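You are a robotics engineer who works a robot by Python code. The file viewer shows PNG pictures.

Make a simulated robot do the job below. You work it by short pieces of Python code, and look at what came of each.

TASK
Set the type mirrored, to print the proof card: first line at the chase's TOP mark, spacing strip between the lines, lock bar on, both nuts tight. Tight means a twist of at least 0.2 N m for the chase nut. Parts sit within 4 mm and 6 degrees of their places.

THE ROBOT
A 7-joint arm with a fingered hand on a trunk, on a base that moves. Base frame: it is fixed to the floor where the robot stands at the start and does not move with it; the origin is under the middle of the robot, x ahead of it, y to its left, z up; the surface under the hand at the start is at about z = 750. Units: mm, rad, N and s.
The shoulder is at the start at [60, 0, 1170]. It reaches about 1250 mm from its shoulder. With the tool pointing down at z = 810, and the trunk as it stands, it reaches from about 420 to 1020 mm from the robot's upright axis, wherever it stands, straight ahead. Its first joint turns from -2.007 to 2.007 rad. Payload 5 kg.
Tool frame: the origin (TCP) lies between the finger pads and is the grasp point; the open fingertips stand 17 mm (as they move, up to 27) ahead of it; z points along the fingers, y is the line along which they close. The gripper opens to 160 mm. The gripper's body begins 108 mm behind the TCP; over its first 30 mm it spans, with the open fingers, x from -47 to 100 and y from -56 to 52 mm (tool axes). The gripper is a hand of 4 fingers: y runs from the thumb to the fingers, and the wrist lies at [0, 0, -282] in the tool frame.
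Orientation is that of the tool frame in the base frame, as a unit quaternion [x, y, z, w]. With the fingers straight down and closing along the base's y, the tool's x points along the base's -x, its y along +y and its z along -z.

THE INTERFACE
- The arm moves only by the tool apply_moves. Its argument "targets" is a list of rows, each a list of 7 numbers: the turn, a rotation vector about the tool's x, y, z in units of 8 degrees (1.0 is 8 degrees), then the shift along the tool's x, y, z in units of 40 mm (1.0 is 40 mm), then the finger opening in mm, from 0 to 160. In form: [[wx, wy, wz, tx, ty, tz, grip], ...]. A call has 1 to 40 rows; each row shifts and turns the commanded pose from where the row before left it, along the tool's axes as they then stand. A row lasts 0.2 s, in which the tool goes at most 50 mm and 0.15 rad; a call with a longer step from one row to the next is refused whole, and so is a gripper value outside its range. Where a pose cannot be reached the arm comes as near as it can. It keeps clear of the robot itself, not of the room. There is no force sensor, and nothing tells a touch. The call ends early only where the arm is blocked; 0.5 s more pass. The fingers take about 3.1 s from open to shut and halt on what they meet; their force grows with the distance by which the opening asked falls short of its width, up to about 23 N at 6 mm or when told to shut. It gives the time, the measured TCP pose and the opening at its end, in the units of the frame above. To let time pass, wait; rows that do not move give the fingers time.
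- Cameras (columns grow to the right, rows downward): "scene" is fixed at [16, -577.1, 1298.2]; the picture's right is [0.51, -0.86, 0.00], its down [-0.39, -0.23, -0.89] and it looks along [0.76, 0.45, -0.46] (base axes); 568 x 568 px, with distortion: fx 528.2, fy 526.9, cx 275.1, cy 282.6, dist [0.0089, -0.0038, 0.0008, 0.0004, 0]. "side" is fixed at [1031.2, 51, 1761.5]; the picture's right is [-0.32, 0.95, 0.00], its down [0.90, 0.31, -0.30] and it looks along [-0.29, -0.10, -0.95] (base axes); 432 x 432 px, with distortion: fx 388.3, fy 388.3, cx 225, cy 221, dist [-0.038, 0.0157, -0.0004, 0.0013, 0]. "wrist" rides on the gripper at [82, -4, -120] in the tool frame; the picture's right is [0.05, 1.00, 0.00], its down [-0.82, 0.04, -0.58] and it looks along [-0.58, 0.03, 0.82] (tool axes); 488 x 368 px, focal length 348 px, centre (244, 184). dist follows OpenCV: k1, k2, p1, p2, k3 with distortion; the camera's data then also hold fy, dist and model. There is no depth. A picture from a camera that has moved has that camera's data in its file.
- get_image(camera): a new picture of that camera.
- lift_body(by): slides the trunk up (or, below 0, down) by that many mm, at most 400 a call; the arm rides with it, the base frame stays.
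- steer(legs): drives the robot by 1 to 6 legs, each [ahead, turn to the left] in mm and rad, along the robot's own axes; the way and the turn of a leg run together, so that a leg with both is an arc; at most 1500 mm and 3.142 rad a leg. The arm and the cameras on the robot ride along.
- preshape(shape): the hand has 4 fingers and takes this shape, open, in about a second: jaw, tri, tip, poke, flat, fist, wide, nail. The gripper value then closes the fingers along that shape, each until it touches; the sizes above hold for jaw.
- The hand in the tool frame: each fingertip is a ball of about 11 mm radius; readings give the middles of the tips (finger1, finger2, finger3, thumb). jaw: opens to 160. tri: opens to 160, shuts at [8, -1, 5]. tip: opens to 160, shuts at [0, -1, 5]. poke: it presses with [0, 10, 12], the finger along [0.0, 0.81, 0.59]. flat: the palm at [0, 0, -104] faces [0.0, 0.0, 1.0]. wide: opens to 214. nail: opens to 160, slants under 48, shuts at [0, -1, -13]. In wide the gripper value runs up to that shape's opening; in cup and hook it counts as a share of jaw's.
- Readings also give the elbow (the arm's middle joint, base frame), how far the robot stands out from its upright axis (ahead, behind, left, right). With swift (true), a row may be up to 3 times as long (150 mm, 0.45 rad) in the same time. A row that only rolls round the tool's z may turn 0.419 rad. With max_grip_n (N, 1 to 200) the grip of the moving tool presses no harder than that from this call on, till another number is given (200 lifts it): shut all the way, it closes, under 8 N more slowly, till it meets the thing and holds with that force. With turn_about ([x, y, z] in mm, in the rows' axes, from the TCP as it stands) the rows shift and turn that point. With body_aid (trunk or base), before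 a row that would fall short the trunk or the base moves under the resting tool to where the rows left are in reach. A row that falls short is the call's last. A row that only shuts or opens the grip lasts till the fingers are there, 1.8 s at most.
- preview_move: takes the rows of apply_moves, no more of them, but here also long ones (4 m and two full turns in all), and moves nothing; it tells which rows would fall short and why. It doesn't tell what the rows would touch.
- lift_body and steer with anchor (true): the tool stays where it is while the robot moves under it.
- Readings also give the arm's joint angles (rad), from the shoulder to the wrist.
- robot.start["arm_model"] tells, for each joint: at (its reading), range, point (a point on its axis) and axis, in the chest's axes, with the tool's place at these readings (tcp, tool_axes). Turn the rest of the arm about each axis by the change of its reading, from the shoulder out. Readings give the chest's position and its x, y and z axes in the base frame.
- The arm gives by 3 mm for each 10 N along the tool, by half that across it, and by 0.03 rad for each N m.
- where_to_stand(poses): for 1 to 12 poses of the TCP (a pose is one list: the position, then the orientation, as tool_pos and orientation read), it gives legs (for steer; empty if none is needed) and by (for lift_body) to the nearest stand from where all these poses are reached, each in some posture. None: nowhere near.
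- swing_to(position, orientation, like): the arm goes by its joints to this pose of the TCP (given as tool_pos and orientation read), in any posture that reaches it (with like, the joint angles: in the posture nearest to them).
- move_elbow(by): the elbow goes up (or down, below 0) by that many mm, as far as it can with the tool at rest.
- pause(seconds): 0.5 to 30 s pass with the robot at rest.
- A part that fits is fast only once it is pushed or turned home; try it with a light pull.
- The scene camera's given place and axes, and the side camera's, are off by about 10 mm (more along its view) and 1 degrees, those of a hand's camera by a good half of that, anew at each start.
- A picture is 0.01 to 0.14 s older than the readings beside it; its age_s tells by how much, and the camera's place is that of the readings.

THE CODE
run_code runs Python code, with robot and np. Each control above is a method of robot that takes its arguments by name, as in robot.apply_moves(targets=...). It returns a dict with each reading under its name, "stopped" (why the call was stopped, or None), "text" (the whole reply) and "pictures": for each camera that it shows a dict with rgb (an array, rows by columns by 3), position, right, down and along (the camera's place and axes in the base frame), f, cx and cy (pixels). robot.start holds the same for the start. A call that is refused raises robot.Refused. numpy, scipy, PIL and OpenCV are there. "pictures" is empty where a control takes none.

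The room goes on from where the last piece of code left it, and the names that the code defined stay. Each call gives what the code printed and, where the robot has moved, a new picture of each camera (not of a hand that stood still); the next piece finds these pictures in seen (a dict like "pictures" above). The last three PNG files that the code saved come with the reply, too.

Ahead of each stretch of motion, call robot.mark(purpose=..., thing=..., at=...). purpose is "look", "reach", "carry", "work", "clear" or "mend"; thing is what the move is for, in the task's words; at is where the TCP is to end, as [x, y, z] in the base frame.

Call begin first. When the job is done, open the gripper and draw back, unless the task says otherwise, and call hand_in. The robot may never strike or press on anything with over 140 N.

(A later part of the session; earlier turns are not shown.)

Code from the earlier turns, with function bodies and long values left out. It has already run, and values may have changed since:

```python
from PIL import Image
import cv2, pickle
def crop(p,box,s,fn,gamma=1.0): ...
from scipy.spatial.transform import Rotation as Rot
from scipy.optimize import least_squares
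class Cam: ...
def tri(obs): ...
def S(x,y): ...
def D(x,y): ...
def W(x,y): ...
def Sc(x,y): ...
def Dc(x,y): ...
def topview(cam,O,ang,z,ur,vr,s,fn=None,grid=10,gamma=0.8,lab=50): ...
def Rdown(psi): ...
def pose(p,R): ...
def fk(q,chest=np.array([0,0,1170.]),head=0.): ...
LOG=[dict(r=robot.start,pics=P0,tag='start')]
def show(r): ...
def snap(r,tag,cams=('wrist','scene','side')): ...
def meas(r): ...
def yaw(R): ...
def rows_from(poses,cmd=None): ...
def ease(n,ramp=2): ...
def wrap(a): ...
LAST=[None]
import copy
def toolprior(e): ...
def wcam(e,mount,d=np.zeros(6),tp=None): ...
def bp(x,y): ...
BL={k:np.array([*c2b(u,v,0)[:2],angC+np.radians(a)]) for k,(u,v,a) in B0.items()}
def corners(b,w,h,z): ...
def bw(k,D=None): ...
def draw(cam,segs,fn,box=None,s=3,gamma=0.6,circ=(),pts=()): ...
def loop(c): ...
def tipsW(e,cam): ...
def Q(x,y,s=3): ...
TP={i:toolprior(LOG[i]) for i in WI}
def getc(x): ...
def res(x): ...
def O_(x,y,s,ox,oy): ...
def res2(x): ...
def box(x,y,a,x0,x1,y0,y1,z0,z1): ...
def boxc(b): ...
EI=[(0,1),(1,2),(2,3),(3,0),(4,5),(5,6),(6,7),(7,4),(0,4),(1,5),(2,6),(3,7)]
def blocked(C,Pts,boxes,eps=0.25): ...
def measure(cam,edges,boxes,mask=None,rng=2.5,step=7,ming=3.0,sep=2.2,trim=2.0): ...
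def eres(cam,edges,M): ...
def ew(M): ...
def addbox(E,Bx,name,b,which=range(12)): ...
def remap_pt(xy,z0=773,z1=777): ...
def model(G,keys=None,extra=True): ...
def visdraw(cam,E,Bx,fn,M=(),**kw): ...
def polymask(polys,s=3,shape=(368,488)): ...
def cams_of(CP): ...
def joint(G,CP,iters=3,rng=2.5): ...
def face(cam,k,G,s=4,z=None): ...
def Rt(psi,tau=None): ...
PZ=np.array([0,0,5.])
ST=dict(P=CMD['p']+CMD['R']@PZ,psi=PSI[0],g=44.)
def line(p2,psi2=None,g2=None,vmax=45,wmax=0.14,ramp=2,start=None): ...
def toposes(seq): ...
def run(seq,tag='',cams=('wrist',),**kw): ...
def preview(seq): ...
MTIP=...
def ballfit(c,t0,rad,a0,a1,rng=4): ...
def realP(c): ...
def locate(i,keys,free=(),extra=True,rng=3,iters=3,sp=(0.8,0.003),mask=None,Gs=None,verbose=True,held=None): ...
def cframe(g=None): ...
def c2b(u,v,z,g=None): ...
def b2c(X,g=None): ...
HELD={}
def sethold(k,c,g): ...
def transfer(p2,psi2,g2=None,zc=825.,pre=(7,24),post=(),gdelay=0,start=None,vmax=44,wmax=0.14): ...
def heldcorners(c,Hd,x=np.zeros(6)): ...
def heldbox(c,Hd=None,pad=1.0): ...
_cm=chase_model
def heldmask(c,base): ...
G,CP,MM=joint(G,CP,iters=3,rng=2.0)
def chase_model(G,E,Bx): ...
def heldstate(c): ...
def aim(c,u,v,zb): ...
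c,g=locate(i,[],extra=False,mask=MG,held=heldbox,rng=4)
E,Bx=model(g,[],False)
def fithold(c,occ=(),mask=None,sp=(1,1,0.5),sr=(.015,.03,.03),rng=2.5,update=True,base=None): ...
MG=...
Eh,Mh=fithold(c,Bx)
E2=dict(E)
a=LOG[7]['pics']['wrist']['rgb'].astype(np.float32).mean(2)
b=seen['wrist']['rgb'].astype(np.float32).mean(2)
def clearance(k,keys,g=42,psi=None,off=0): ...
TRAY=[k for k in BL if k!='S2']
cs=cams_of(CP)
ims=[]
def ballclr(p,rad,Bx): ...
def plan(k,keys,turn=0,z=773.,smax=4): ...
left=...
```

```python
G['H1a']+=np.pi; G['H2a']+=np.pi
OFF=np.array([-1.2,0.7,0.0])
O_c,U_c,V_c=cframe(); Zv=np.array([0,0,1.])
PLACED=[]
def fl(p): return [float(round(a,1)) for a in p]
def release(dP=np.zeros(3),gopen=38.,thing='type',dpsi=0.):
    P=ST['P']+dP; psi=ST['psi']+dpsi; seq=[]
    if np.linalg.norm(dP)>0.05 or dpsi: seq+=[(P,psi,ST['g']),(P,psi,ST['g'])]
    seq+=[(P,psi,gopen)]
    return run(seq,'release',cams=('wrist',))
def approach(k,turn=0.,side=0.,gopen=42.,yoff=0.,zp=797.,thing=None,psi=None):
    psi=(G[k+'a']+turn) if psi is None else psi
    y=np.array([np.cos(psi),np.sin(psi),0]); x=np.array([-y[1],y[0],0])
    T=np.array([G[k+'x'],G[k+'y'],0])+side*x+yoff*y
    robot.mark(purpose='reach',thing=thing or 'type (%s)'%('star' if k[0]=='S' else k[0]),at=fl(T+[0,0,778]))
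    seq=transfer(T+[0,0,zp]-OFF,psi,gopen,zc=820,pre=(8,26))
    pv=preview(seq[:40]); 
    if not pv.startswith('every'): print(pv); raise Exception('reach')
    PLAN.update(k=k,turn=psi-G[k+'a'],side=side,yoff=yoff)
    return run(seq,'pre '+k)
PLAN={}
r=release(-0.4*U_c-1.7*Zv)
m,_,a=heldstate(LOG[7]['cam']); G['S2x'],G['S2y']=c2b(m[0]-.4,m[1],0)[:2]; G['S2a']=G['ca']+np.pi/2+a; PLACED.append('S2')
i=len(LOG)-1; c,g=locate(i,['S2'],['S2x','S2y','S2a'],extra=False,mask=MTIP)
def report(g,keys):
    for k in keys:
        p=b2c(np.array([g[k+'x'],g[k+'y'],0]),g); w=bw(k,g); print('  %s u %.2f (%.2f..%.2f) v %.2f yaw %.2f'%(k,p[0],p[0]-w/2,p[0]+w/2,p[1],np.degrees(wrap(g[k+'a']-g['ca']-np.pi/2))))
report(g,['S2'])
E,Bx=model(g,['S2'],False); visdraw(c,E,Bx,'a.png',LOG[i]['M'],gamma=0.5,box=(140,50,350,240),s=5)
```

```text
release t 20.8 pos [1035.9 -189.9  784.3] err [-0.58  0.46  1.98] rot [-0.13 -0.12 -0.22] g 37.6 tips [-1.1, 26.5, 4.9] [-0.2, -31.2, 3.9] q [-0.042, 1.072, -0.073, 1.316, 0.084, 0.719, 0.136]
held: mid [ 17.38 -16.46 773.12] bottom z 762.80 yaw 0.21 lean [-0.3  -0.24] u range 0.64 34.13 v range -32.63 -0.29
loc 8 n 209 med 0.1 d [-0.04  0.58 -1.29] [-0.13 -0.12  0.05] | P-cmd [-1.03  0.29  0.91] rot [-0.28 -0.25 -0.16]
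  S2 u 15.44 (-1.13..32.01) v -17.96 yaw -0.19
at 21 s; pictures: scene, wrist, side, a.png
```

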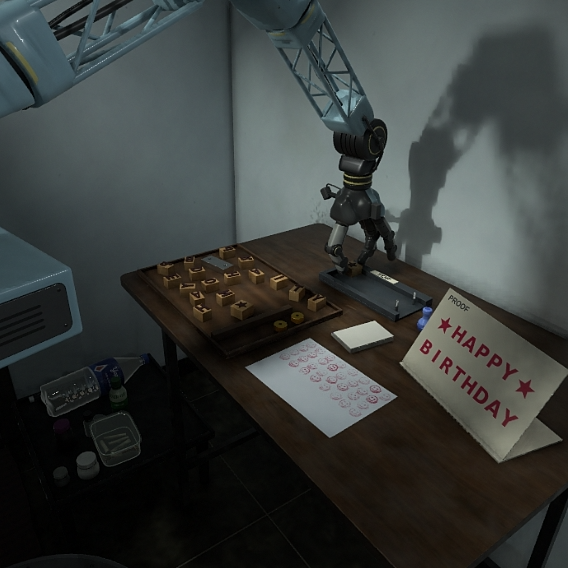

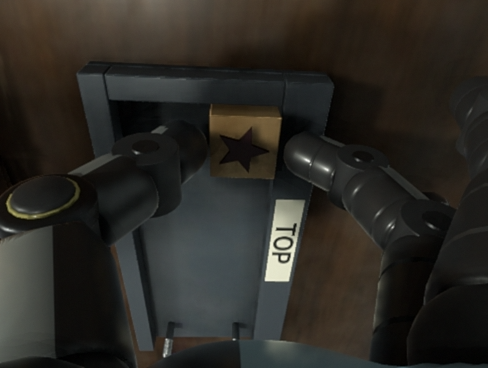

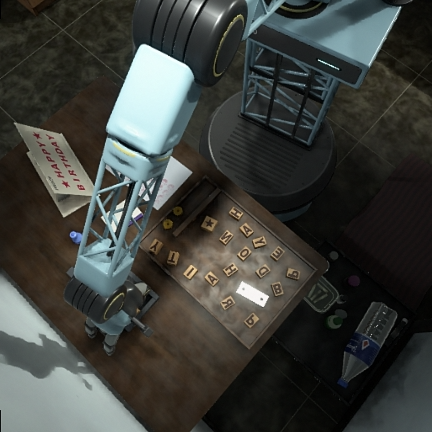

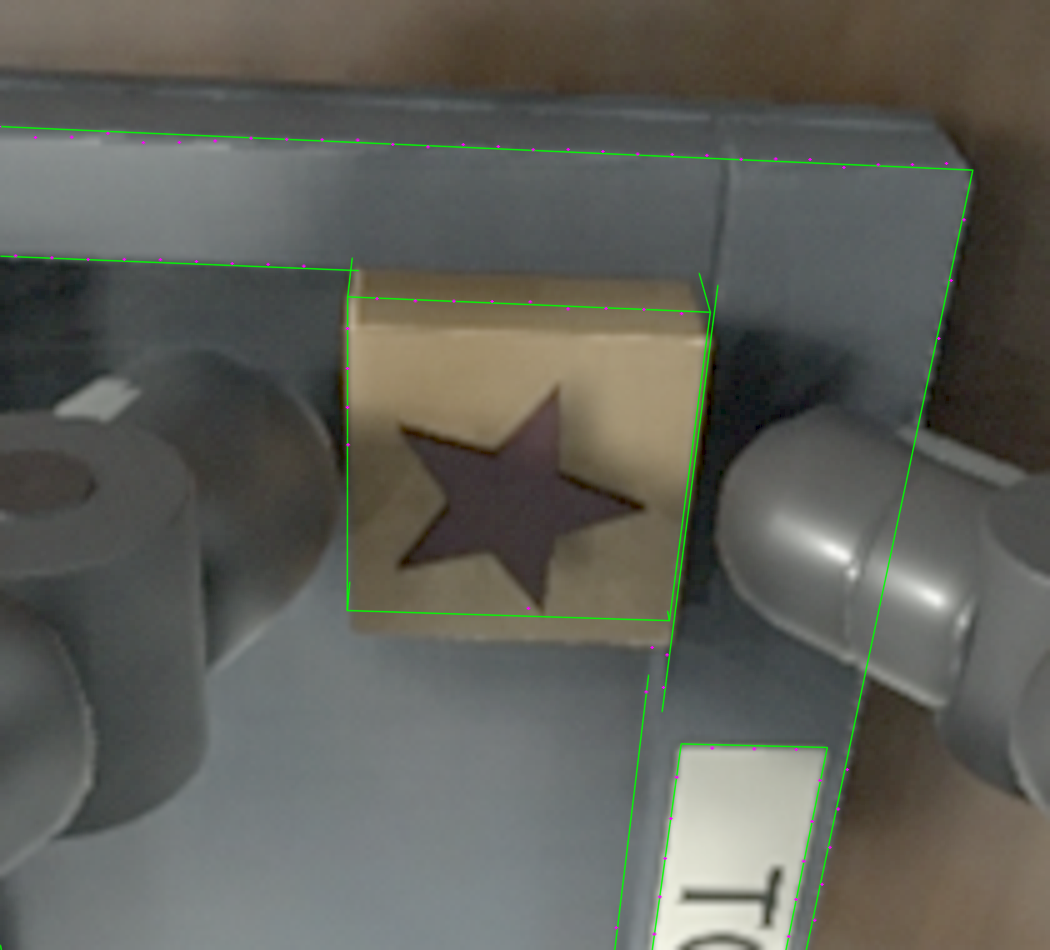

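```python
H0=dict(HELD)
c,g=locate(i,[],extra=False,mask=MTIP,held=heldbox)
E,Bx=model(G,[],False)
HELD['t']=H0['t']+np.array([0,-1,2.5])
Eh,Mh=fithold(c,Bx,mask=MTIP,sp=(3,3,3),sr=(.1,.1,.05),rng=4); heldstate(c)
E2=dict(E);E2.update(Eh); visdraw(c,E2,Bx,'a.png',Mh,gamma=0.5,box=(140,50,350,240),s=5)
c2=copy.copy(cs['sc']); c2.rgb=seen['scene']['rgb']; 
ims=[draw(c2,[],None,box=(315,235,405,295),s=12,gamma=.5)]
E3,B3=model(G,['S2'],False)
ims.append(visdraw(c2,E3,B3,None,box=(315,235,405,295),s=12,gamma=.5,circ=list(zip(tipsW(LOG[i],c),(10,10,10,12)))))
Image.fromarray(np.vstack(ims)).save('b.png')
print(ballfit(c,[0,27,5],10,70,250),ballfit(c,[0,-31,4],12,-40,110))
```

```text
loc 8 n 192 med 0.09 d [-0.06  0.58 -1.3 ] [-0.14 -0.13  0.06] | P-cmd [-1.05  0.29  0.9 ] rot [-0.29 -0.26 -0.16]
hold n 40 med 0.1 shift [-0.52 -0.67  2.99] rot [-0.25  0.46 -0.1 ]
held: mid [ 17.58 -17.67 766.58] bottom z 756.27 yaw 0.35 lean [-0.26 -0.42] u range 0.81 34.35 v range -33.97 -1.37
(array([ 0.  , 26.52,  4.62]), np.float64(0.2565876181463421)) (array([  0.  , -30.75,   5.2 ]), np.float64(0.26617416479358247))
at 21 s; pictures: a.png, b.png
```

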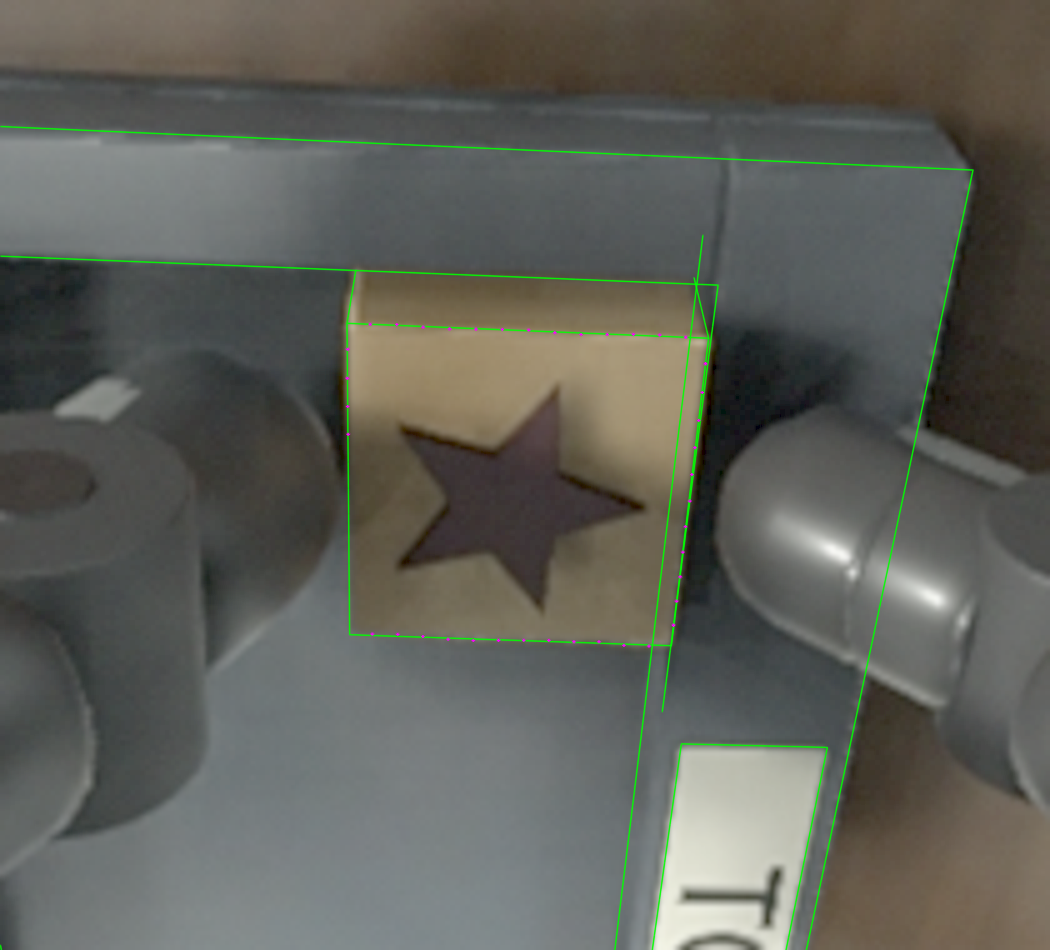

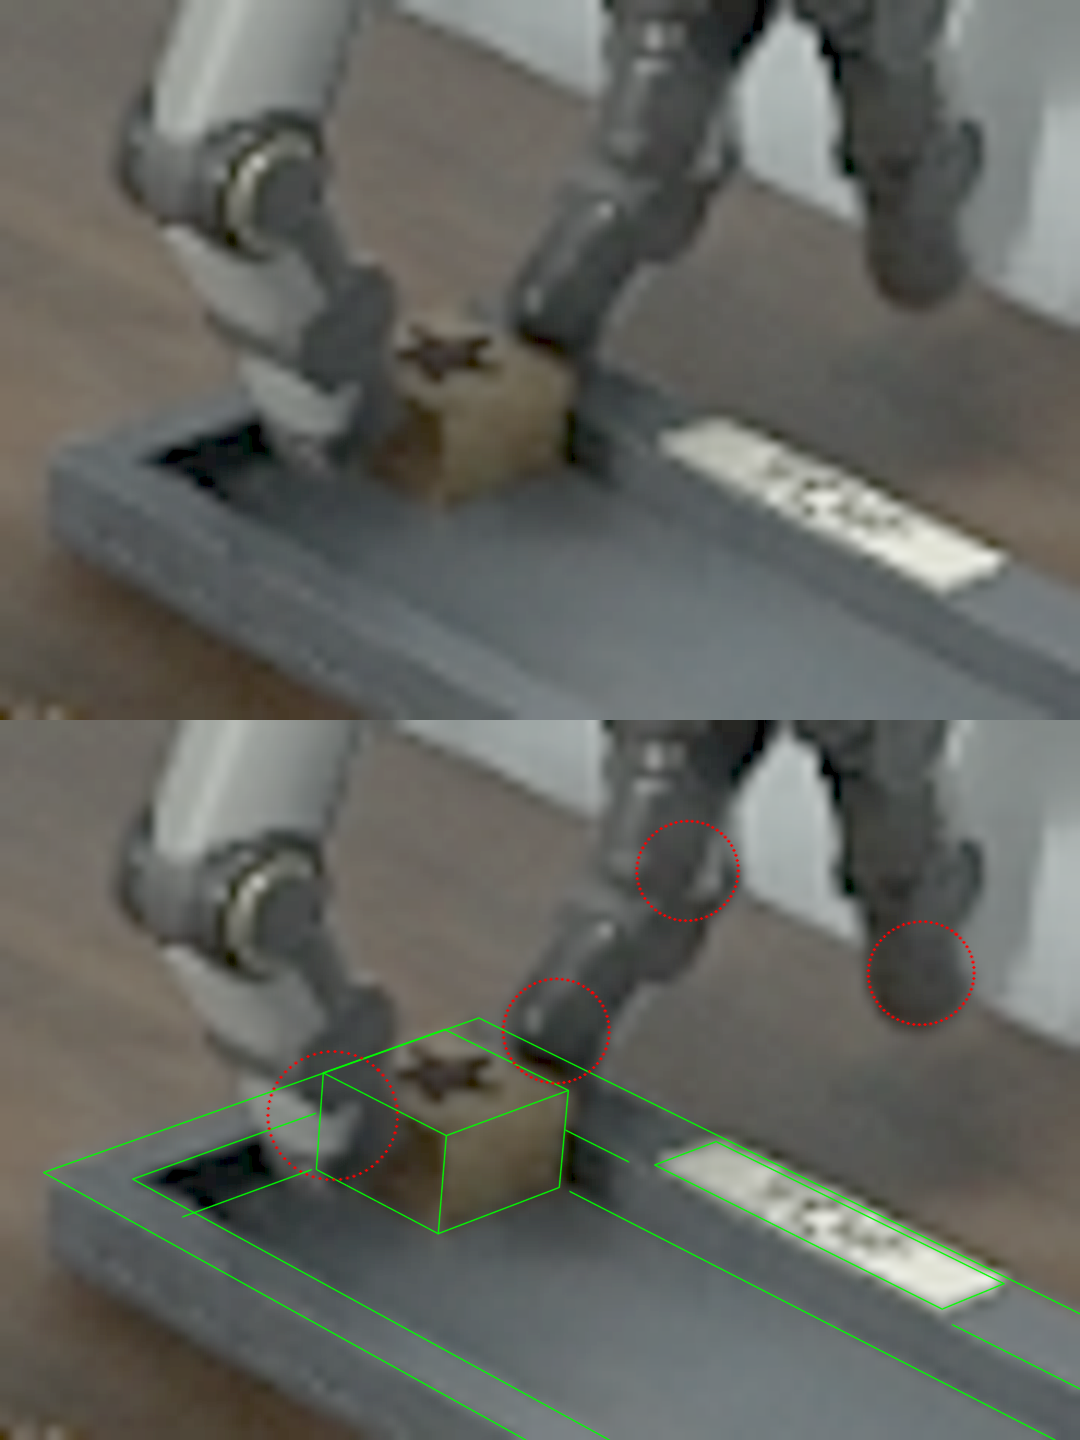

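```python
G['dzc']=1.1; G['zcf']=756.1
def model(G,keys=None,extra=True):
    E={};Bx=[]
    for k in (BL if keys is None else keys):
        w=G['ws'] if k[0]=='S' else G['w']; dz=G.get('dzc',0) if (G[k+'y']<-160 and G[k+'x']>900) else 0
        addbox(E,Bx,k,box(G[k+'x'],G[k+'y'],G[k+'a']-np.pi/2,-w/2,w/2,-G['h']/2,G['h']/2,G['zf']+dz,G['zt']+dz))
    ex=('strip','bar') if extra is True else (extra or ())
    if 'strip' in ex:
        dz=G.get('dzc',0) if G['sx']>900 else 0; addbox(E,Bx,'strip',box(G['sx'],G['sy'],G['sa'],-G['sL']/2,G['sL']/2,-G['sW']/2,G['sW']/2,G['zf']+dz,G['sz']+dz))
    if 'bar' in ex:
        dz=G.get('dzc',0) if G['by']<-200 else 0; addbox(E,Bx,'bar',box(G['bx'],G['by'],G['ba'],-G['bL']/2,G['bL']/2,-G['bW']/2,G['bW']/2,G['zf']+dz,G['bz']+dz))
    chase_model(G,E,Bx); return E,Bx
G['S2x'],G['S2y']=c2b(17.5,-17.8,0)[:2]
c,g=locate(i,['S2'],['S2x','S2y','S2a','dzc'],extra=False,mask=MTIP); report(g,['S2']); print(g['dzc'])
for q in 'xya': G['S2'+q]=g['S2'+q]
r=approach('Y1')
def look_pre(k,fn='a.png',mask=None):
    i=len(LOG)-1; keys=[q for q in BL if not(q in PLACED)]; mask=MTIP if mask is None else mask
    c,g=locate(i,keys,[k+q for q in 'xya'],mask=mask,rng=4,extra=EXTRA)
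    print('  moved by',[round(g[k+q]-G[k+q],2) for q in 'xy'],round(np.degrees(g[k+'a']-G[k+'a']),2))
    E,Bx=model(g,keys,EXTRA); visdraw(c,E,Bx,fn,LOG[i]['M'],gamma=0.5,s=2.5)
    return c,g
EXTRA=['strip','bar']
c,g=look_pre('Y1')
```

```text
loc 8 n 244 med 0.17 d [ 0.02  0.52 -1.32] [-0.11 -0.03  0.02] | P-cmd [-0.97  0.23  0.88] rot [-0.25 -0.17 -0.19]
  S2 u 17.23 (0.66..33.80) v -17.82 yaw 0.04
1.6053754988455702
pre Y1 t 23.2 pos [ 859.  -189.6  801.1] err [ 0.55  1.38 -0.9 ] rot [-0.19 -0.02 -0.28] g 41.6 tips [1.1, 31.8, 5.7] [0.3, -34.0, 3.5] q [0.042, 0.819, -0.021, 1.874, 0.03, 0.414, -0.058]
loc 9 n 193 med 0.15 d [-1.17 -0.31 -0.38] [-0.13  0.36 -0.17] | P-cmd [-1.25  0.55 -0.84] rot [-0.38  0.44 -0.53]
  moved by [np.float64(-0.12), np.float64(0.1)] -0.05
at 23 s; pictures: scene, wrist, side, a.png
```

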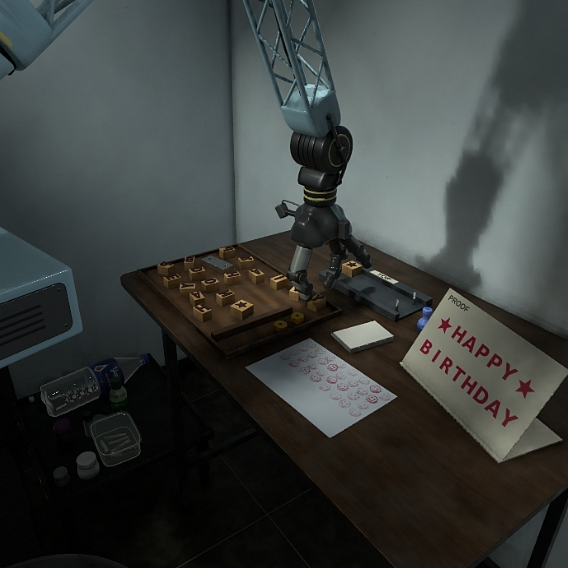

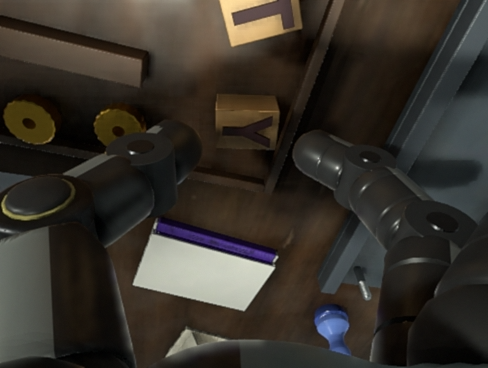

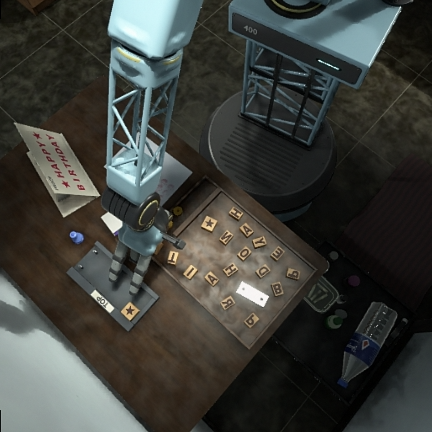

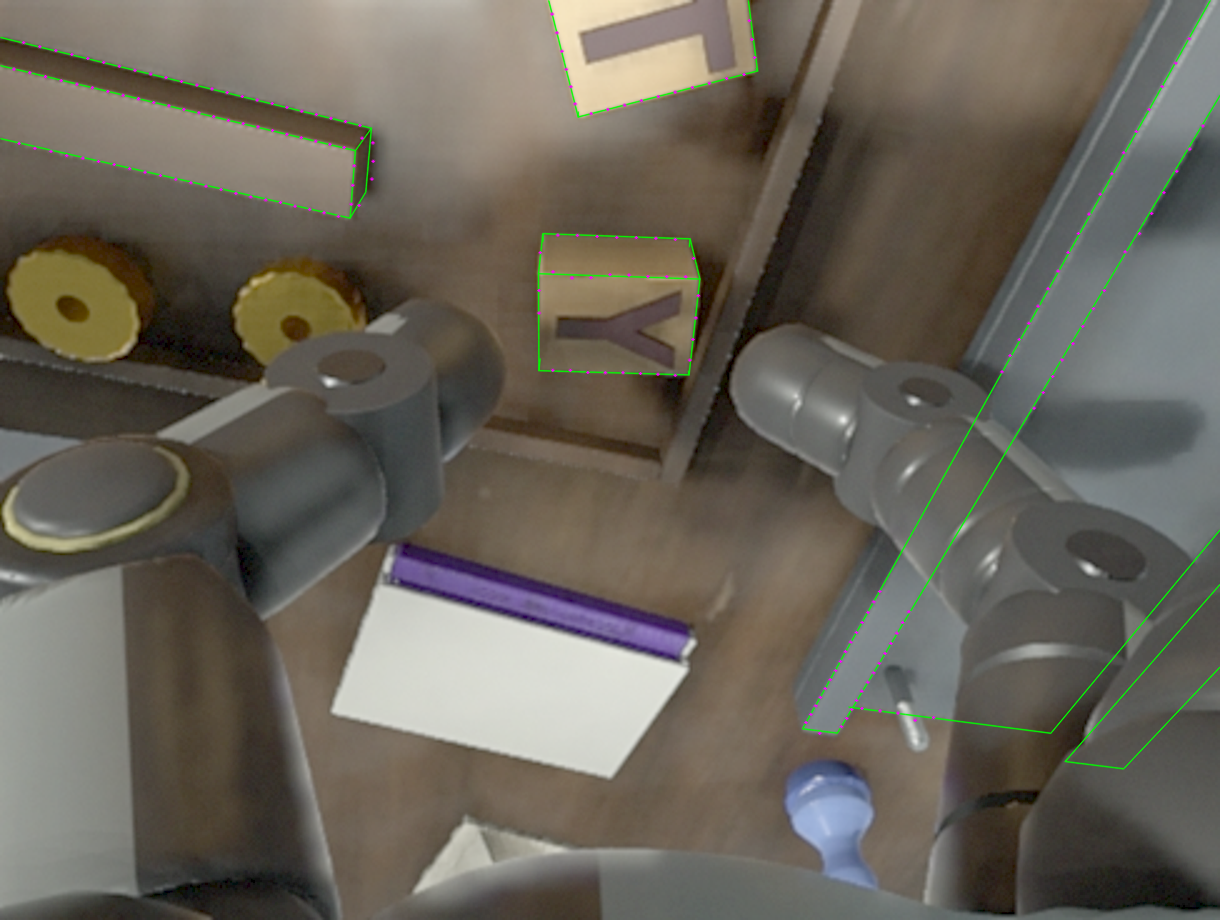

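```python
def grasp(c,g,depth=2.0,force=10,gclose=None,corr=np.zeros(3)):
    k=PLAN['k']
    for q in 'xya': G[k+q]=g[k+q]
    psi_t=G[k+'a']+PLAN['turn']; dpsi=wrap(psi_t-yaw(c.tool[1])); y=np.array([np.cos(psi_t),np.sin(psi_t),0]); x=np.array([-y[1],y[0],0])
    off=realP(c)-ST['P']; tgt=np.array([G[k+'x'],G[k+'y'],G['zt']-depth])+PLAN['side']*x+PLAN['yoff']*y-off+corr; psi=ST['psi']+dpsi; g0=ST['g']
    dz=ST['P'][2]-tgt[2]
    seq=[(tgt+Zv*dz*f,psi,g0) for f in (0.75,0.38,0.1,0)]
    wd=G['h'] if abs(np.cos(PLAN['turn']))>.5 else bw(k,G)
    seq.append((tgt,psi,gclose or wd-8))
    r=run(seq,'grip '+k,max_grip_n=force)
    i=len(LOG)-1; keys=[q for q in BL if q not in PLACED]
    c,g=locate(i,keys,[k+q for q in 'xya'],mask=MG,extra=EXTRA,rng=4)
    print('  pushed by',[round(float(g[k+q]-G[k+q]),2) for q in 'xy'],round(np.degrees(g[k+'a']-G[k+'a']),2),' depth',round(G['zt']-realP(c)[2],2))
    sethold(k,c,g); HELD['0']=dict(HELD); return r,c,g
def carry(u,v,zb=780.,thing=None):
    k=HELD['k']; psi=G['ca']+np.pi/2+PLAN['turn']
    Rb=Rt(psi)@HELD['R']; psi-=wrap(np.arctan2(Rb[1,0],Rb[0,0])-G['ca'])
    R=Rt(psi); Rb=R@HELD['R']; bot=R@(HELD['t']-PZ)+Rb@np.array([0,0,-HELD['H']])
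    P=c2b(u,v,zb)-bot-OFFC
    robot.mark(purpose='carry',thing=thing or 'type (%s)'%('star' if k[0]=='S' else k[0]),at=fl(c2b(u,v,785)))
    seq=transfer(P,psi); pv=preview(seq[:40])
    if not pv.startswith('every'): print(pv); raise Exception('reach')
    return run(seq,'hover '+k)
def look_place(fn='b.png',free=None,box=(110,30,380,300),mask=None):
    i=len(LOG)-1; free=PLACED[-2:] if free is None else free; mask=MG if mask is None else mask; ex=[e for e in('strip','bar') if e not in EXTRA and e!=HELD.get('k')]
    c,g=locate(i,PLACED,[k+q for k in free for q in 'xya'],extra=ex,mask=mask,held=heldbox,rng=4)
    E,Bx=model(g,PLACED,ex); Eh,Mh=fithold(c,Bx,mask=mask); heldstate(c); report(g,free)
    E2={k:v for k,v in E.items()}; im=visdraw(c,E2,Bx+heldbox(c,pad=0),None,LOG[i]['M']+Mh,gamma=0.5,box=box,s=4); Image.fromarray(im).save(fn)
    return c,g
OFFC=np.array([-1.8,0.6,-0.8])
r,c,g=grasp(c,g,depth=1.8)
if 26<r['grip_width']<31:
    r=carry(33.8+11+1.0,-17.2)
    c,g=look_place()
```

```text
grip Y1 t 25.5 pos [ 858.1 -190.5  780.6] err [-0.28  0.24  0.87] rot [-0.18  0.14 -0.43] g 28.6 tips [0.5, 23.9, 6.0] [0.3, -25.5, 3.9] q [0.045, 0.857, -0.017, 1.864, 0.028, 0.387, -0.063]
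loc 10 n 177 med 0.18 d [-0.65 -0.01 -0.9 ] [ 0.    0.16 -0.01] | P-cmd [-1.25 -0.13 -0.26] rot [-0.19  0.28 -0.43]
  pushed by [0.14, -0.35] -0.36  depth 1.22
in hand: top centre [0.35 0.11 3.78]
hover Y1 t 27.9 pos [1023.5 -214.9  804.6] err [-1.74  1.41 -0.65] rot [-0.04 -0.05 -0.03] g 28.5 tips [0.5, 23.9, 6.0] [0.3, -25.5, 3.9] q [-0.003, 1.03, -0.066, 1.351, 0.077, 0.73, 0.099]
loc 11 n 202 med 0.16 d [-0.44 -0.91 -0.64] [-0.03  0.74  0.07] | P-cmd [-2.65 -0.05 -1.15] rot [-0.06  0.72 -0.  ]
hold n 45 med 0.11 shift [-0.2   0.27  0.73] rot [ 0.66 -0.47 -0.62]
held: mid [ 47.11 -17.71 789.26] bottom z 778.93 yaw 0.60 lean [-0.21  0.38] u range 35.80 58.42 v range -34.04 -1.39
  S2 u 18.09 (1.52..34.66) v -17.61 yaw 0.29
at 28 s; pictures: scene, wrist, side, b.png
```

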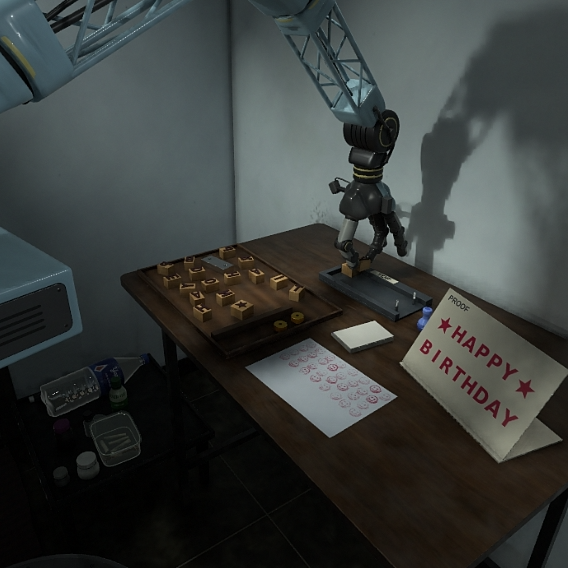

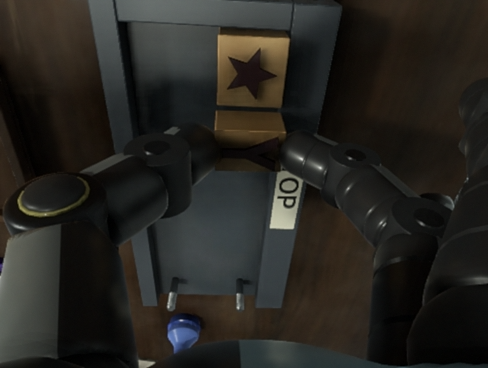

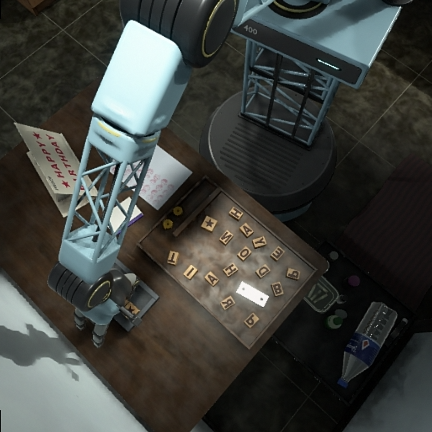

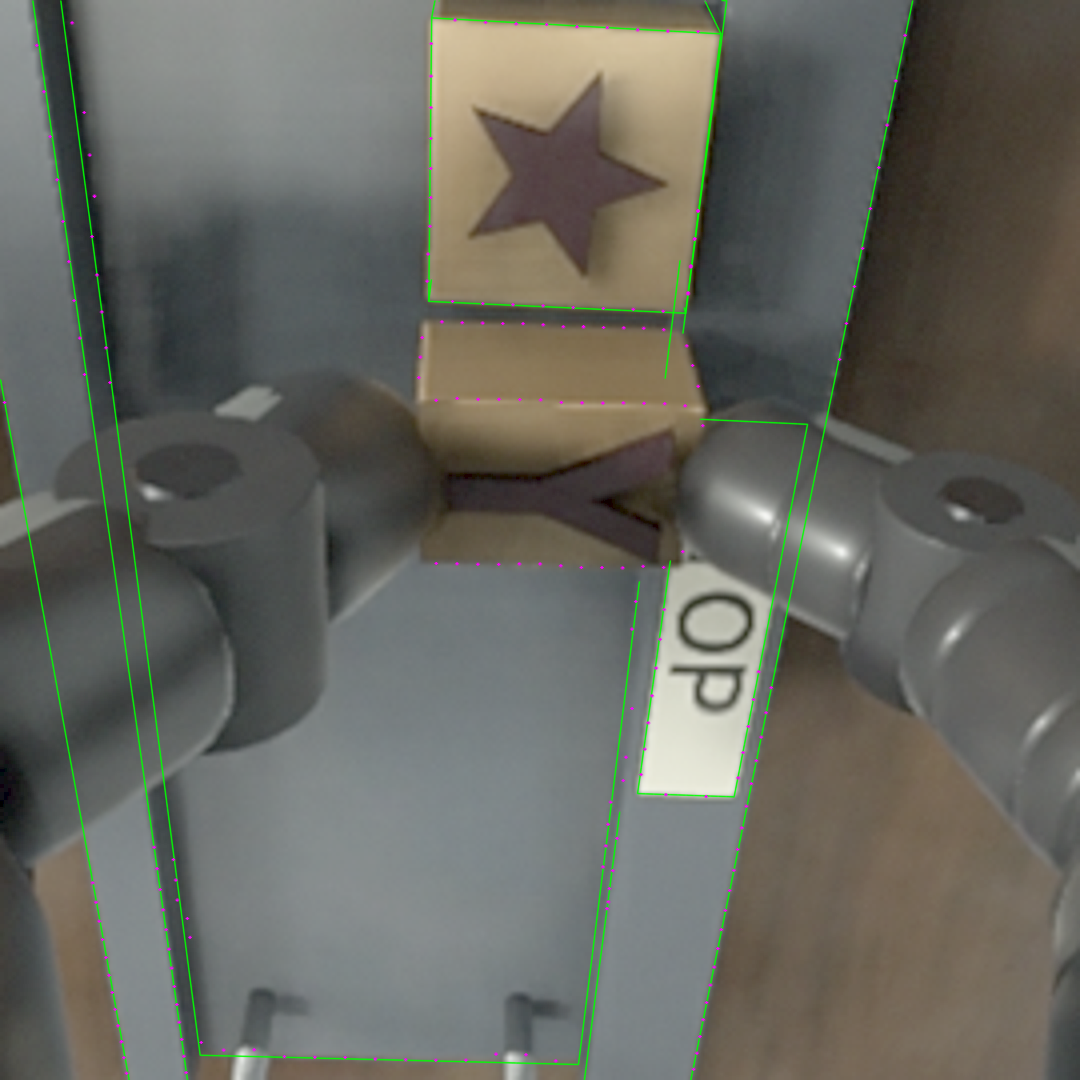

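```python
def joint2(views,free,iters=3,fixed=('sc','sd',2),freemount=False,wrot=0.002):
    """views: {log index:(keys,extra,mask,occluders)}"""
    g=dict(G); vi=list(views); nf=len(free); cs=cams_of(CP)
    x=np.r_[[g[k] for k in free],np.concatenate([LOG[i].get('d',np.zeros(6)) for i in vi]),CP['mount']]; x0=x.copy()
    def un(x):
        g=dict(G); g.update(zip(free,x[:nf])); mt=x[-6:] if freemount else CP['mount']
        return g,{i:wcam(LOG[i],mt,x[nf+6*j:nf+6*j+6],TP[i]) for j,i in enumerate(vi)}
    for it in range(iters):
        g,cc=un(x); MM={}
        for i in vi:
            keys,ex,mask,occ=views[i]; E,Bx=model(g,keys,ex); MM[i]=measure(cc[i],E,Bx+occ,mask,rng=2)
        E0,B0_=model(g,[],False); MF={k:measure(cs[k],E0,B0_,LOG[k]['mask'] if isinstance(k,int) else None,rng=1.5,step=6) for k in fixed}
        def f(x):
            g,cc=un(x); r=[eres(cc[i],model(g,views[i][0],views[i][1])[0],MM[i])*ew(MM[i])*.5 for i in vi]; E0=model(g,[],False)[0]
            r+=[eres(cs[k],E0,M)*ew(M)*.3 for k,M in MF.items()]
            d=x[nf:-6].reshape(-1,6); r+=[(d[:,:3]/.6).ravel(),(d[:,3:]/wrot).ravel(),(x[:nf]-x0[:nf])/3,(x[-6:-3]-CP['mount'][:3])/.4,(x[-3:]-CP['mount'][3:])/.002]
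            return np.concatenate(r)
        o=least_squares(f,x,loss='soft_l1',x_scale='jac',max_nfev=10); x=o.x
    g,cc=un(x); print({k:(round(float(G[k]),2),round(float(g[k]),2)) for k in free})
    for j,i in enumerate(vi):
        E=model(g,views[i][0],views[i][1])[0]; rr=eres(cc[i],E,MM[i]); d=x[nf+6*j:nf+6*j+6]; ks=sorted(set(m[0] for m in MM[i]),key=str)
        print(i,d[:3],np.degrees(d[3:]),'med %.2f'%np.median(abs(rr)),{'%s%s'%k:round(float(np.median([a for a,m in zip(rr,MM[i]) if m[0]==k])),1) for k in ks if k[0] in('ch','lab')})
    print('mount',x[-6:-3],np.degrees(x[-3:]))
    return g,cc,x
hb=heldbox(LOG[11]['cam']); HS=dict(HELD)
HELD.update(H0); o6=heldbox(cs[6],pad=1.5); o7=heldbox(LOG[7]['cam'],pad=1.5); HELD.update(HS)
views={6:([],False,MG,o6),7:([],False,MG,o7),8:(['S2'],False,MTIP,[]),11:(['S2'],False,MG,hb),9:(['T'],['strip'],MTIP,[]),10:(['T'],['strip'],MG,[])}
g2,cc,x2=joint2(views,['cx','cy','ca','Hc','Lc','tT','tL','tB','zc','zcf','l0','l1','l2','l3','dzc','S2x','S2y','S2a'])
report(g2,['S2'])
```

```text
{'cx': (1057.12, 1057.44), 'cy': (-179.51, -179.62), 'ca': (-1.96, -1.96), 'Hc': (79.98, 80.52), 'Lc': (215.16, 215.05), 'tT': (21.63, 21.08), 'tL': (11.93, 11.58), 'tB': (11.65, 11.62), 'zc': (767.13, 767.51), 'zcf': (756.1, 755.55), 'l0': (54.17, 54.83), 'l1': (125.3, 125.44), 'l2': (2.55, 2.05), 'l3': (19.02, 18.51), 'dzc': (1.1, 0.63), 'S2x': (1034.11, 1033.59), 'S2y': (-188.74, -189.65), 'S2a': (-0.39, -0.38)}
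6 [-0.95  0.3   0.1 ] [-0.14 -0.   -0.04] med 0.20 {'cheB': 0.2, 'cheT': -2.2, 'chfe': 0.2, 'chiB': 0.1, 'chiBf': -0.5, 'chiL': 0.0, 'chiT1': -2.1, 'chiT2': -0.7, 'chiTf': -0.7, 'choB': -0.0, 'choL': 0.2, 'choT': -0.1, 'lab0': 0.0, 'lab1': 0.1, 'lab2': -0.0, 'lab3': -0.2}
7 [-0.82 -0.47 -0.43] [-0.05 -0.02  0.03] med 0.26 {'cheB': 0.6, 'chfe': 0.2, 'chiB': -0.1, 'chiBf': -0.3, 'chiL': 0.0, 'chiT2': -0.9, 'chiTf': 1.6, 'choB': -0.0, 'choL': 0.3, 'choT': -0.2, 'lab0': -0.0, 'lab1': -0.2, 'lab2': 0.0, 'lab3': 0.1}
8 [-0.17  0.43 -0.79] [-0.04 -0.13 -0.06] med 0.25 {'cheB': 0.2, 'chfe': 0.3, 'chiB': 0.0, 'chiBf': 1.3, 'chiL': -0.2, 'chiT1': -0.8, 'chiT2': -0.9, 'chiTf': 1.5, 'choB': -0.0, 'choL': 0.3, 'choT': -0.2, 'lab0': 0.0, 'lab1': -0.0, 'lab2': -0.0, 'lab3': 0.1}
11 [-0.89 -0.73 -0.17] [-0.01  0.43  0.04] med 0.18 {'cheB': -0.4, 'cheT': -0.1, 'chfe': -0.2, 'chiB': 0.0, 'chiBf': 0.8, 'chiL': 0.1, 'chiT2': -0.6, 'chiTf': 1.6, 'choB': -0.1, 'choT': -0.1, 'lab0': 0.0, 'lab1': 0.1, 'lab2': 0.1}
9 [-1.16 -0.39 -0.58] [-0.02  0.22 -0.09] med 0.14 {'cheB': -0.1, 'chfe': -0.0, 'chiB': 0.2, 'choB': -0.0}
10 [-0.65 -0.01 -0.89] [ 0.01  0.11 -0.  ] med 0.15 {'cheB': -0.0, 'chfe': -0.0, 'chiB': 0.1, 'choB': -0.0}
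mount [  0.31  -0.65 -15.41] [ 0.43 -0.6  -0.08]
  S2 u 18.29 (1.72..34.86) v -18.30 yaw 0.18
at 28 s; pictures: none, as the robot has not moved
```

```python
def chase_model(G,E,Bx):
    _cm(G,E,Bx); P=lambda u,v,z: c2b(u,v,z,G)
    E[('ch','fe')]=(P(G['Lc'],-G['Hc'],G['zcf']),P(G['Lc'],0,G['zcf']))
    for k in [k for k in E if k[0]=='ch' and (k[1].endswith('0') or k[1] in('iT1','iT2','iTf','iBf','iLf'))]: del E[k]
g2,cc,x2=joint2(views,['cx','cy','ca','Hc','Lc','tL','tB','zc','zcf','l0','l1','l2','l3','dzc','S2x','S2y','S2a'])
report(g2,['S2']); G.update(g2)
for j,i in enumerate(views): LOG[i]['d']=x2[17+6*j:23+6*j]
c,g=look_place()
```

```text
{'cx': (1057.12, 1057.02), 'cy': (-179.51, -179.41), 'ca': (-1.96, -1.96), 'Hc': (79.98, 80.0), 'Lc': (215.16, 215.21), 'tL': (11.93, 11.56), 'tB': (11.65, 11.6), 'zc': (767.13, 767.61), 'zcf': (756.1, 755.6), 'l0': (54.17, 54.87), 'l1': (125.3, 125.57), 'l2': (2.55, 2.56), 'l3': (19.02, 19.04), 'dzc': (1.1, 1.03), 'S2x': (1034.11, 1033.71), 'S2y': (-188.74, -189.55), 'S2a': (-0.39, -0.38)}
6 [-0.98  0.33  0.12] [-0.22 -0.05 -0.03] med 0.14 {'cheB': 0.2, 'cheT': -0.1, 'chfe': 0.1, 'chiB': 0.0, 'chiL': -0.0, 'choB': -0.1, 'choL': 0.2, 'choT': -0.1, 'lab0': 0.0, 'lab1': 0.1, 'lab2': -0.0, 'lab3': -0.2}
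7 [-0.82 -0.42 -0.36] [-0.13 -0.06  0.06] med 0.17 {'cheB': 0.6, 'chfe': 0.1, 'chiB': -0.0, 'chiL': 0.1, 'choB': -0.0, 'choL': 0.3, 'choT': -0.2, 'lab0': -0.0, 'lab1': -0.2, 'lab2': -0.0, 'lab3': 0.0}
8 [-0.23  0.46 -0.75] [-0.14 -0.23 -0.02] med 0.16 {'cheB': 0.2, 'chfe': 0.2, 'chiB': 0.1, 'chiL': -0.2, 'choB': -0.0, 'choL': 0.3, 'choT': -0.2, 'lab0': -0.0, 'lab1': -0.1, 'lab2': 0.0, 'lab3': 0.1}
11 [-0.92 -0.65 -0.06] [-0.1   0.29  0.04] med 0.12 {'cheB': -0.2, 'cheT': -0.2, 'chfe': -0.1, 'chiB': 0.1, 'chiL': 0.1, 'choB': -0.0, 'choT': -0.0, 'lab0': 0.1, 'lab1': 0.1, 'lab2': 0.0}
9 [-1.17 -0.36 -0.46] [-0.02  0.18 -0.08] med 0.14 {'cheB': -0.0, 'chfe': -0.0, 'chiB': 0.2, 'choB': -0.0}
10 [-0.64  0.02 -0.77] [ 0.    0.07 -0.  ] med 0.16 {'cheB': 0.0, 'chfe': -0.0, 'chiB': 0.1, 'choB': -0.0}
mount [  0.31  -0.65 -15.41] [ 0.43 -0.6  -0.08]
  S2 u 18.20 (1.63..34.77) v -17.75 yaw 0.36
loc 11 n 173 med 0.11 d [-0.89 -0.72 -0.09] [-0.07  0.35  0.04] | P-cmd [-3.06  0.14 -0.59] rot [-0.1   0.32 -0.03]
hold n 45 med 0.15 shift [-0.07  0.03  0.14] rot [0.17 0.02 0.05]
held: mid [ 47.2  -17.95 789.69] bottom z 779.35 yaw 0.55 lean [-0.16  0.31] u range 35.93 58.47 v range -34.23 -1.67
  S2 u 18.30 (1.73..34.87) v -17.73 yaw 0.39
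at 28 s; pictures: b.png
```

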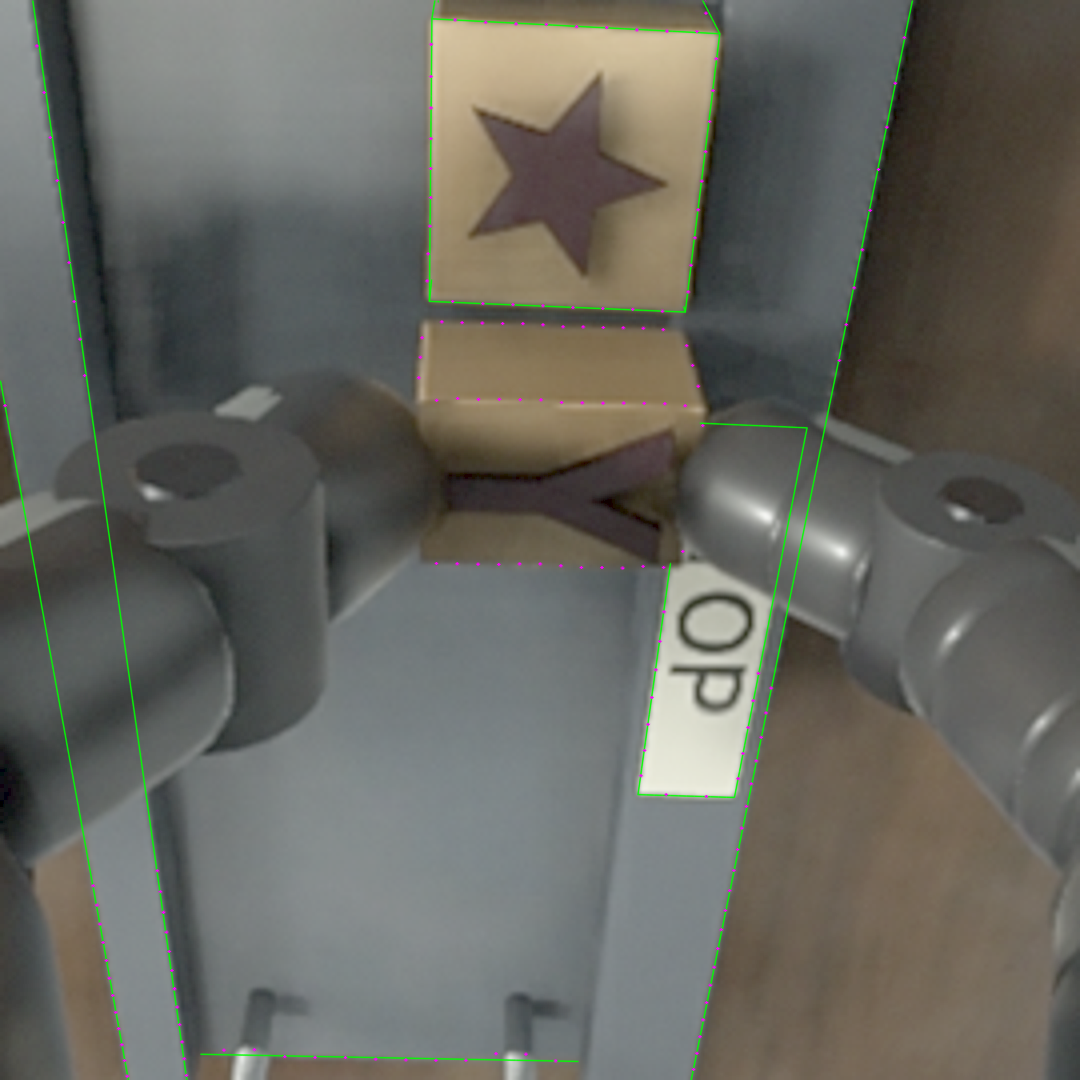

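```python
def lower(c,u_in,u_fin,v_in,v_fin,zP=780.3,dz_slide=0.):
    m,zb,a=heldstate(c); O,U,V=cframe(); dz=zP-realP(c)[2]; psi=ST['psi']-a
    P1=ST['P']+(u_in-m[0])*U+(v_in-m[1])*V; P2=P1+(u_fin-u_in)*U+(v_fin-v_in)*V+Zv*dz; g0=ST['g']
    seq=[(P1+Zv*dz*f,psi,g0) for f in (0.1,0.45,0.8,1.0)]
    if np.linalg.norm(P2-seq[-1][0])>.1: seq+=[((seq[-1][0]+P2)/2,psi,g0),(P2,psi,g0)]
    return run(seq,'low '+HELD['k'])
r=lower(c,47.2,45.0,-17.8,-17.2)
c,g=look_place(); print('pinch z',realP(c)[2])
```

```text
held: mid [ 47.2  -17.95 789.69] bottom z 779.35 yaw 0.55 lean [-0.16  0.31] u range 35.93 58.47 v range -34.23 -1.67
low Y1 t 29.1 pos [1025.2 -215.1  785.9] err [-1.57 -0.54  0.01] rot [-0.03 -0.06  0.01] g 28.2 tips [0.5, 23.9, 6.0] [0.3, -25.5, 3.9] q [-0.003, 1.061, -0.066, 1.335, 0.08, 0.712, 0.108]
loc 12 n 214 med 0.18 d [-0.58 -0.08 -0.76] [-0.17  0.11  0.08] | P-cmd [-2.55 -1.12 -0.98] rot [-0.18  0.06  0.01]
hold n 27 med 0.18 shift [-0.24  0.02  0.01] rot [-0.52 -1.34 -0.03]
held: mid [ 46.45 -16.09 769.94] bottom z 759.61 yaw 0.02 lean [-0.63  0.02] u range 35.09 57.81 v range -32.12 -0.05
  S2 u 17.92 (1.35..34.49) v -17.80 yaw 0.12
pinch z 779.9178280373308
at 29 s; pictures: scene, wrist, side, b.png
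```

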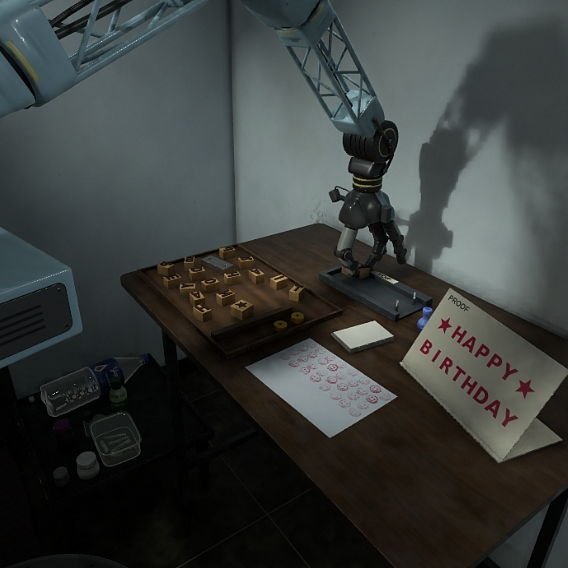

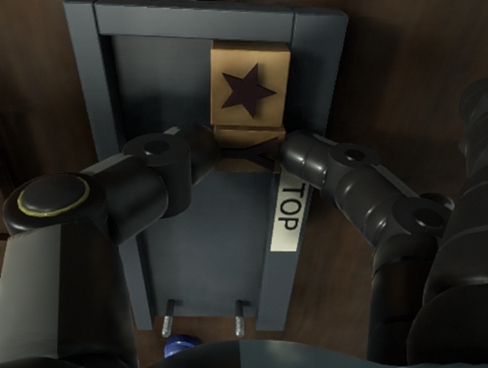

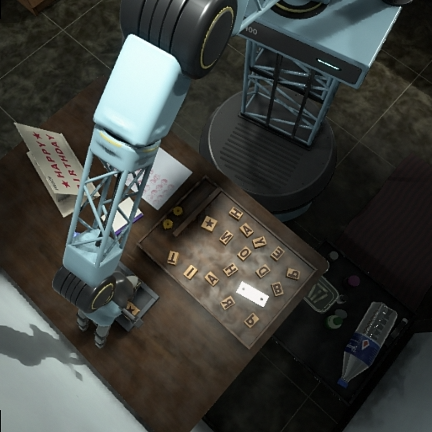

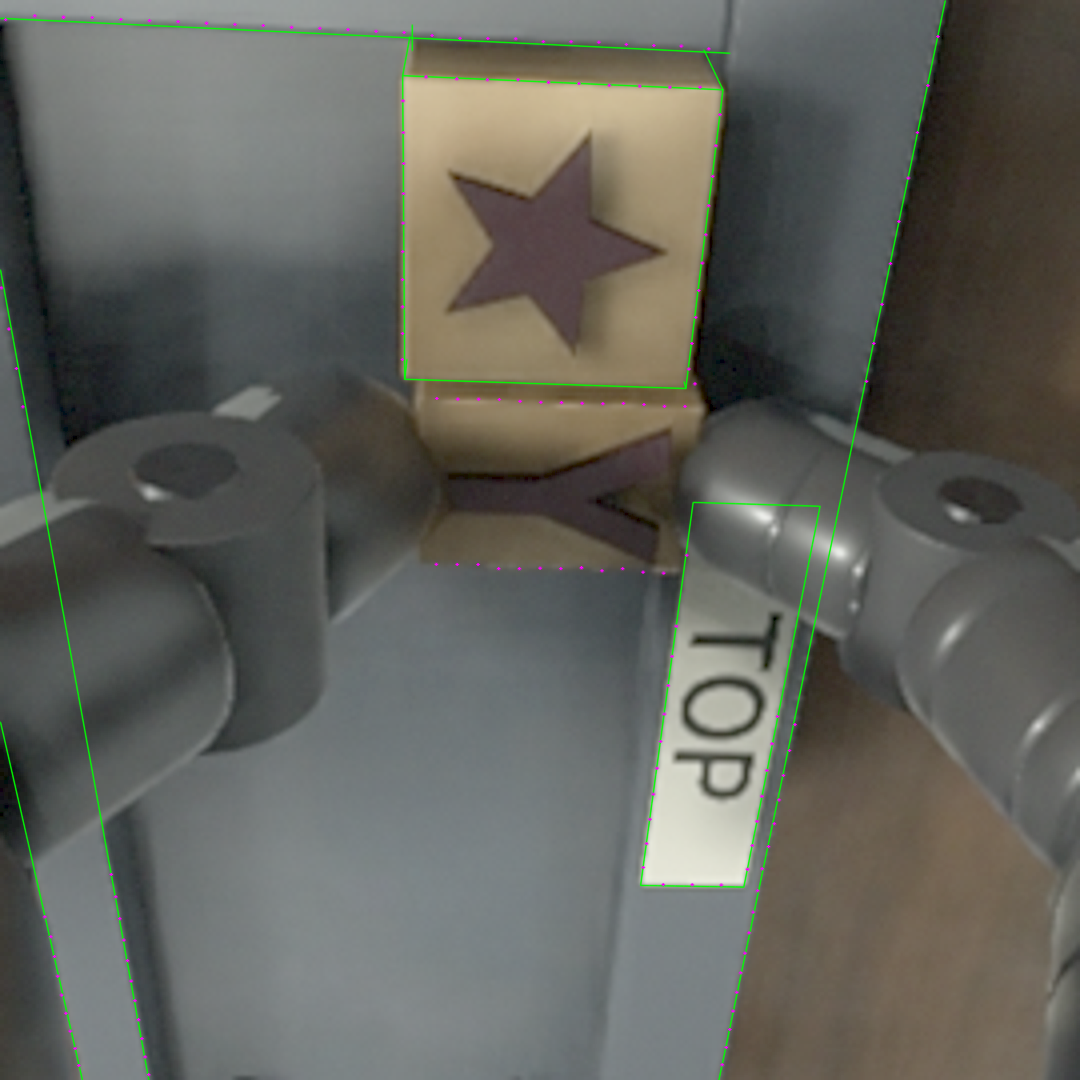

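```python
def finish(dP=np.zeros(3),gopen=38.,fn='a.png',du_guess=0.,dpsi=0.,mask=None,box=(110,30,380,300)):
    k=HELD['k']; c0=LOG[-1]['cam']; C=b2c(heldcorners(c0,HELD)); m=C[:4].mean(0); d=C[1]-C[0]
    g0=LOG[-1]['G']
    for q in PLACED:
        for z in 'xya': G[q+z]=g0[q+z]
    r=release(dP,gopen,dpsi=dpsi); O,U,V=cframe()
    G[k+'x'],G[k+'y']=c2b(m[0]+dP@U*.7+du_guess,m[1]+dP@V*.7,0)[:2]; G[k+'a']=G['ca']+np.pi/2+np.arctan2(d[1],d[0]); PLACED.append(k); HELD.clear()
    return look_done(fn,mask=mask,box=box)
def look_done(fn='a.png',n=3,mask=None,box=(110,30,380,300),free=None):
    i=len(LOG)-1; free=free or PLACED[-n:]; ex=[e for e in('strip','bar') if e not in EXTRA]
    c,g=locate(i,PLACED,[k+q for k in free for q in 'xya'],extra=ex,mask=MREL if mask is None else mask,rng=3.5); report(g,free)
    for k in free:
        for z in 'xya': G[k+z]=g[k+z]
    E,Bx=model(g,PLACED,ex); visdraw(c,E,Bx,fn,LOG[i]['M'],gamma=0.5,box=box,s=4); return c,g
MREL=polymask([[(0,540),(200,520),(320,430),(420,380),(530,355),(590,380),(620,440),(610,500),(580,640),(330,760),(410,1104),(0,1104)],
 [(855,460),(875,410),(920,385),(1170,450),(1290,590),(1400,610),(1464,520),(1464,1104),(1100,1104),(1100,760),(920,590),(865,510)],[(400,1104),(500,1050),(700,1010),(1000,1040),(1150,1104)]])
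O_c,U_c,V_c=cframe()
c,g=finish(-1.2*U_c-0.3*V_c+0.3*Zv)
```

```text
release t 30.7 pos [1025.2 -213.7  786.4] err [-1.74 -0.37  0.21] rot [-0.03 -0.06  0.01] g 38.3 tips [-0.2, 29.5, 6.6] [0.1, -30.8, 3.5] q [-0.007, 1.061, -0.066, 1.337, 0.08, 0.712, 0.11]
loc 13 n 239 med 0.15 d [-0.11  0.96 -1.3 ] [-0.13 -0.02  0.04] | P-cmd [-2.13  0.1  -1.26] rot [-0.18 -0.02  0.03]
  S2 u 16.97 (0.40..33.54) v -17.77 yaw 0.15
  Y1 u 44.76 (33.72..55.80) v -16.50 yaw 0.16
at 31 s; pictures: scene, wrist, side, a.png
```

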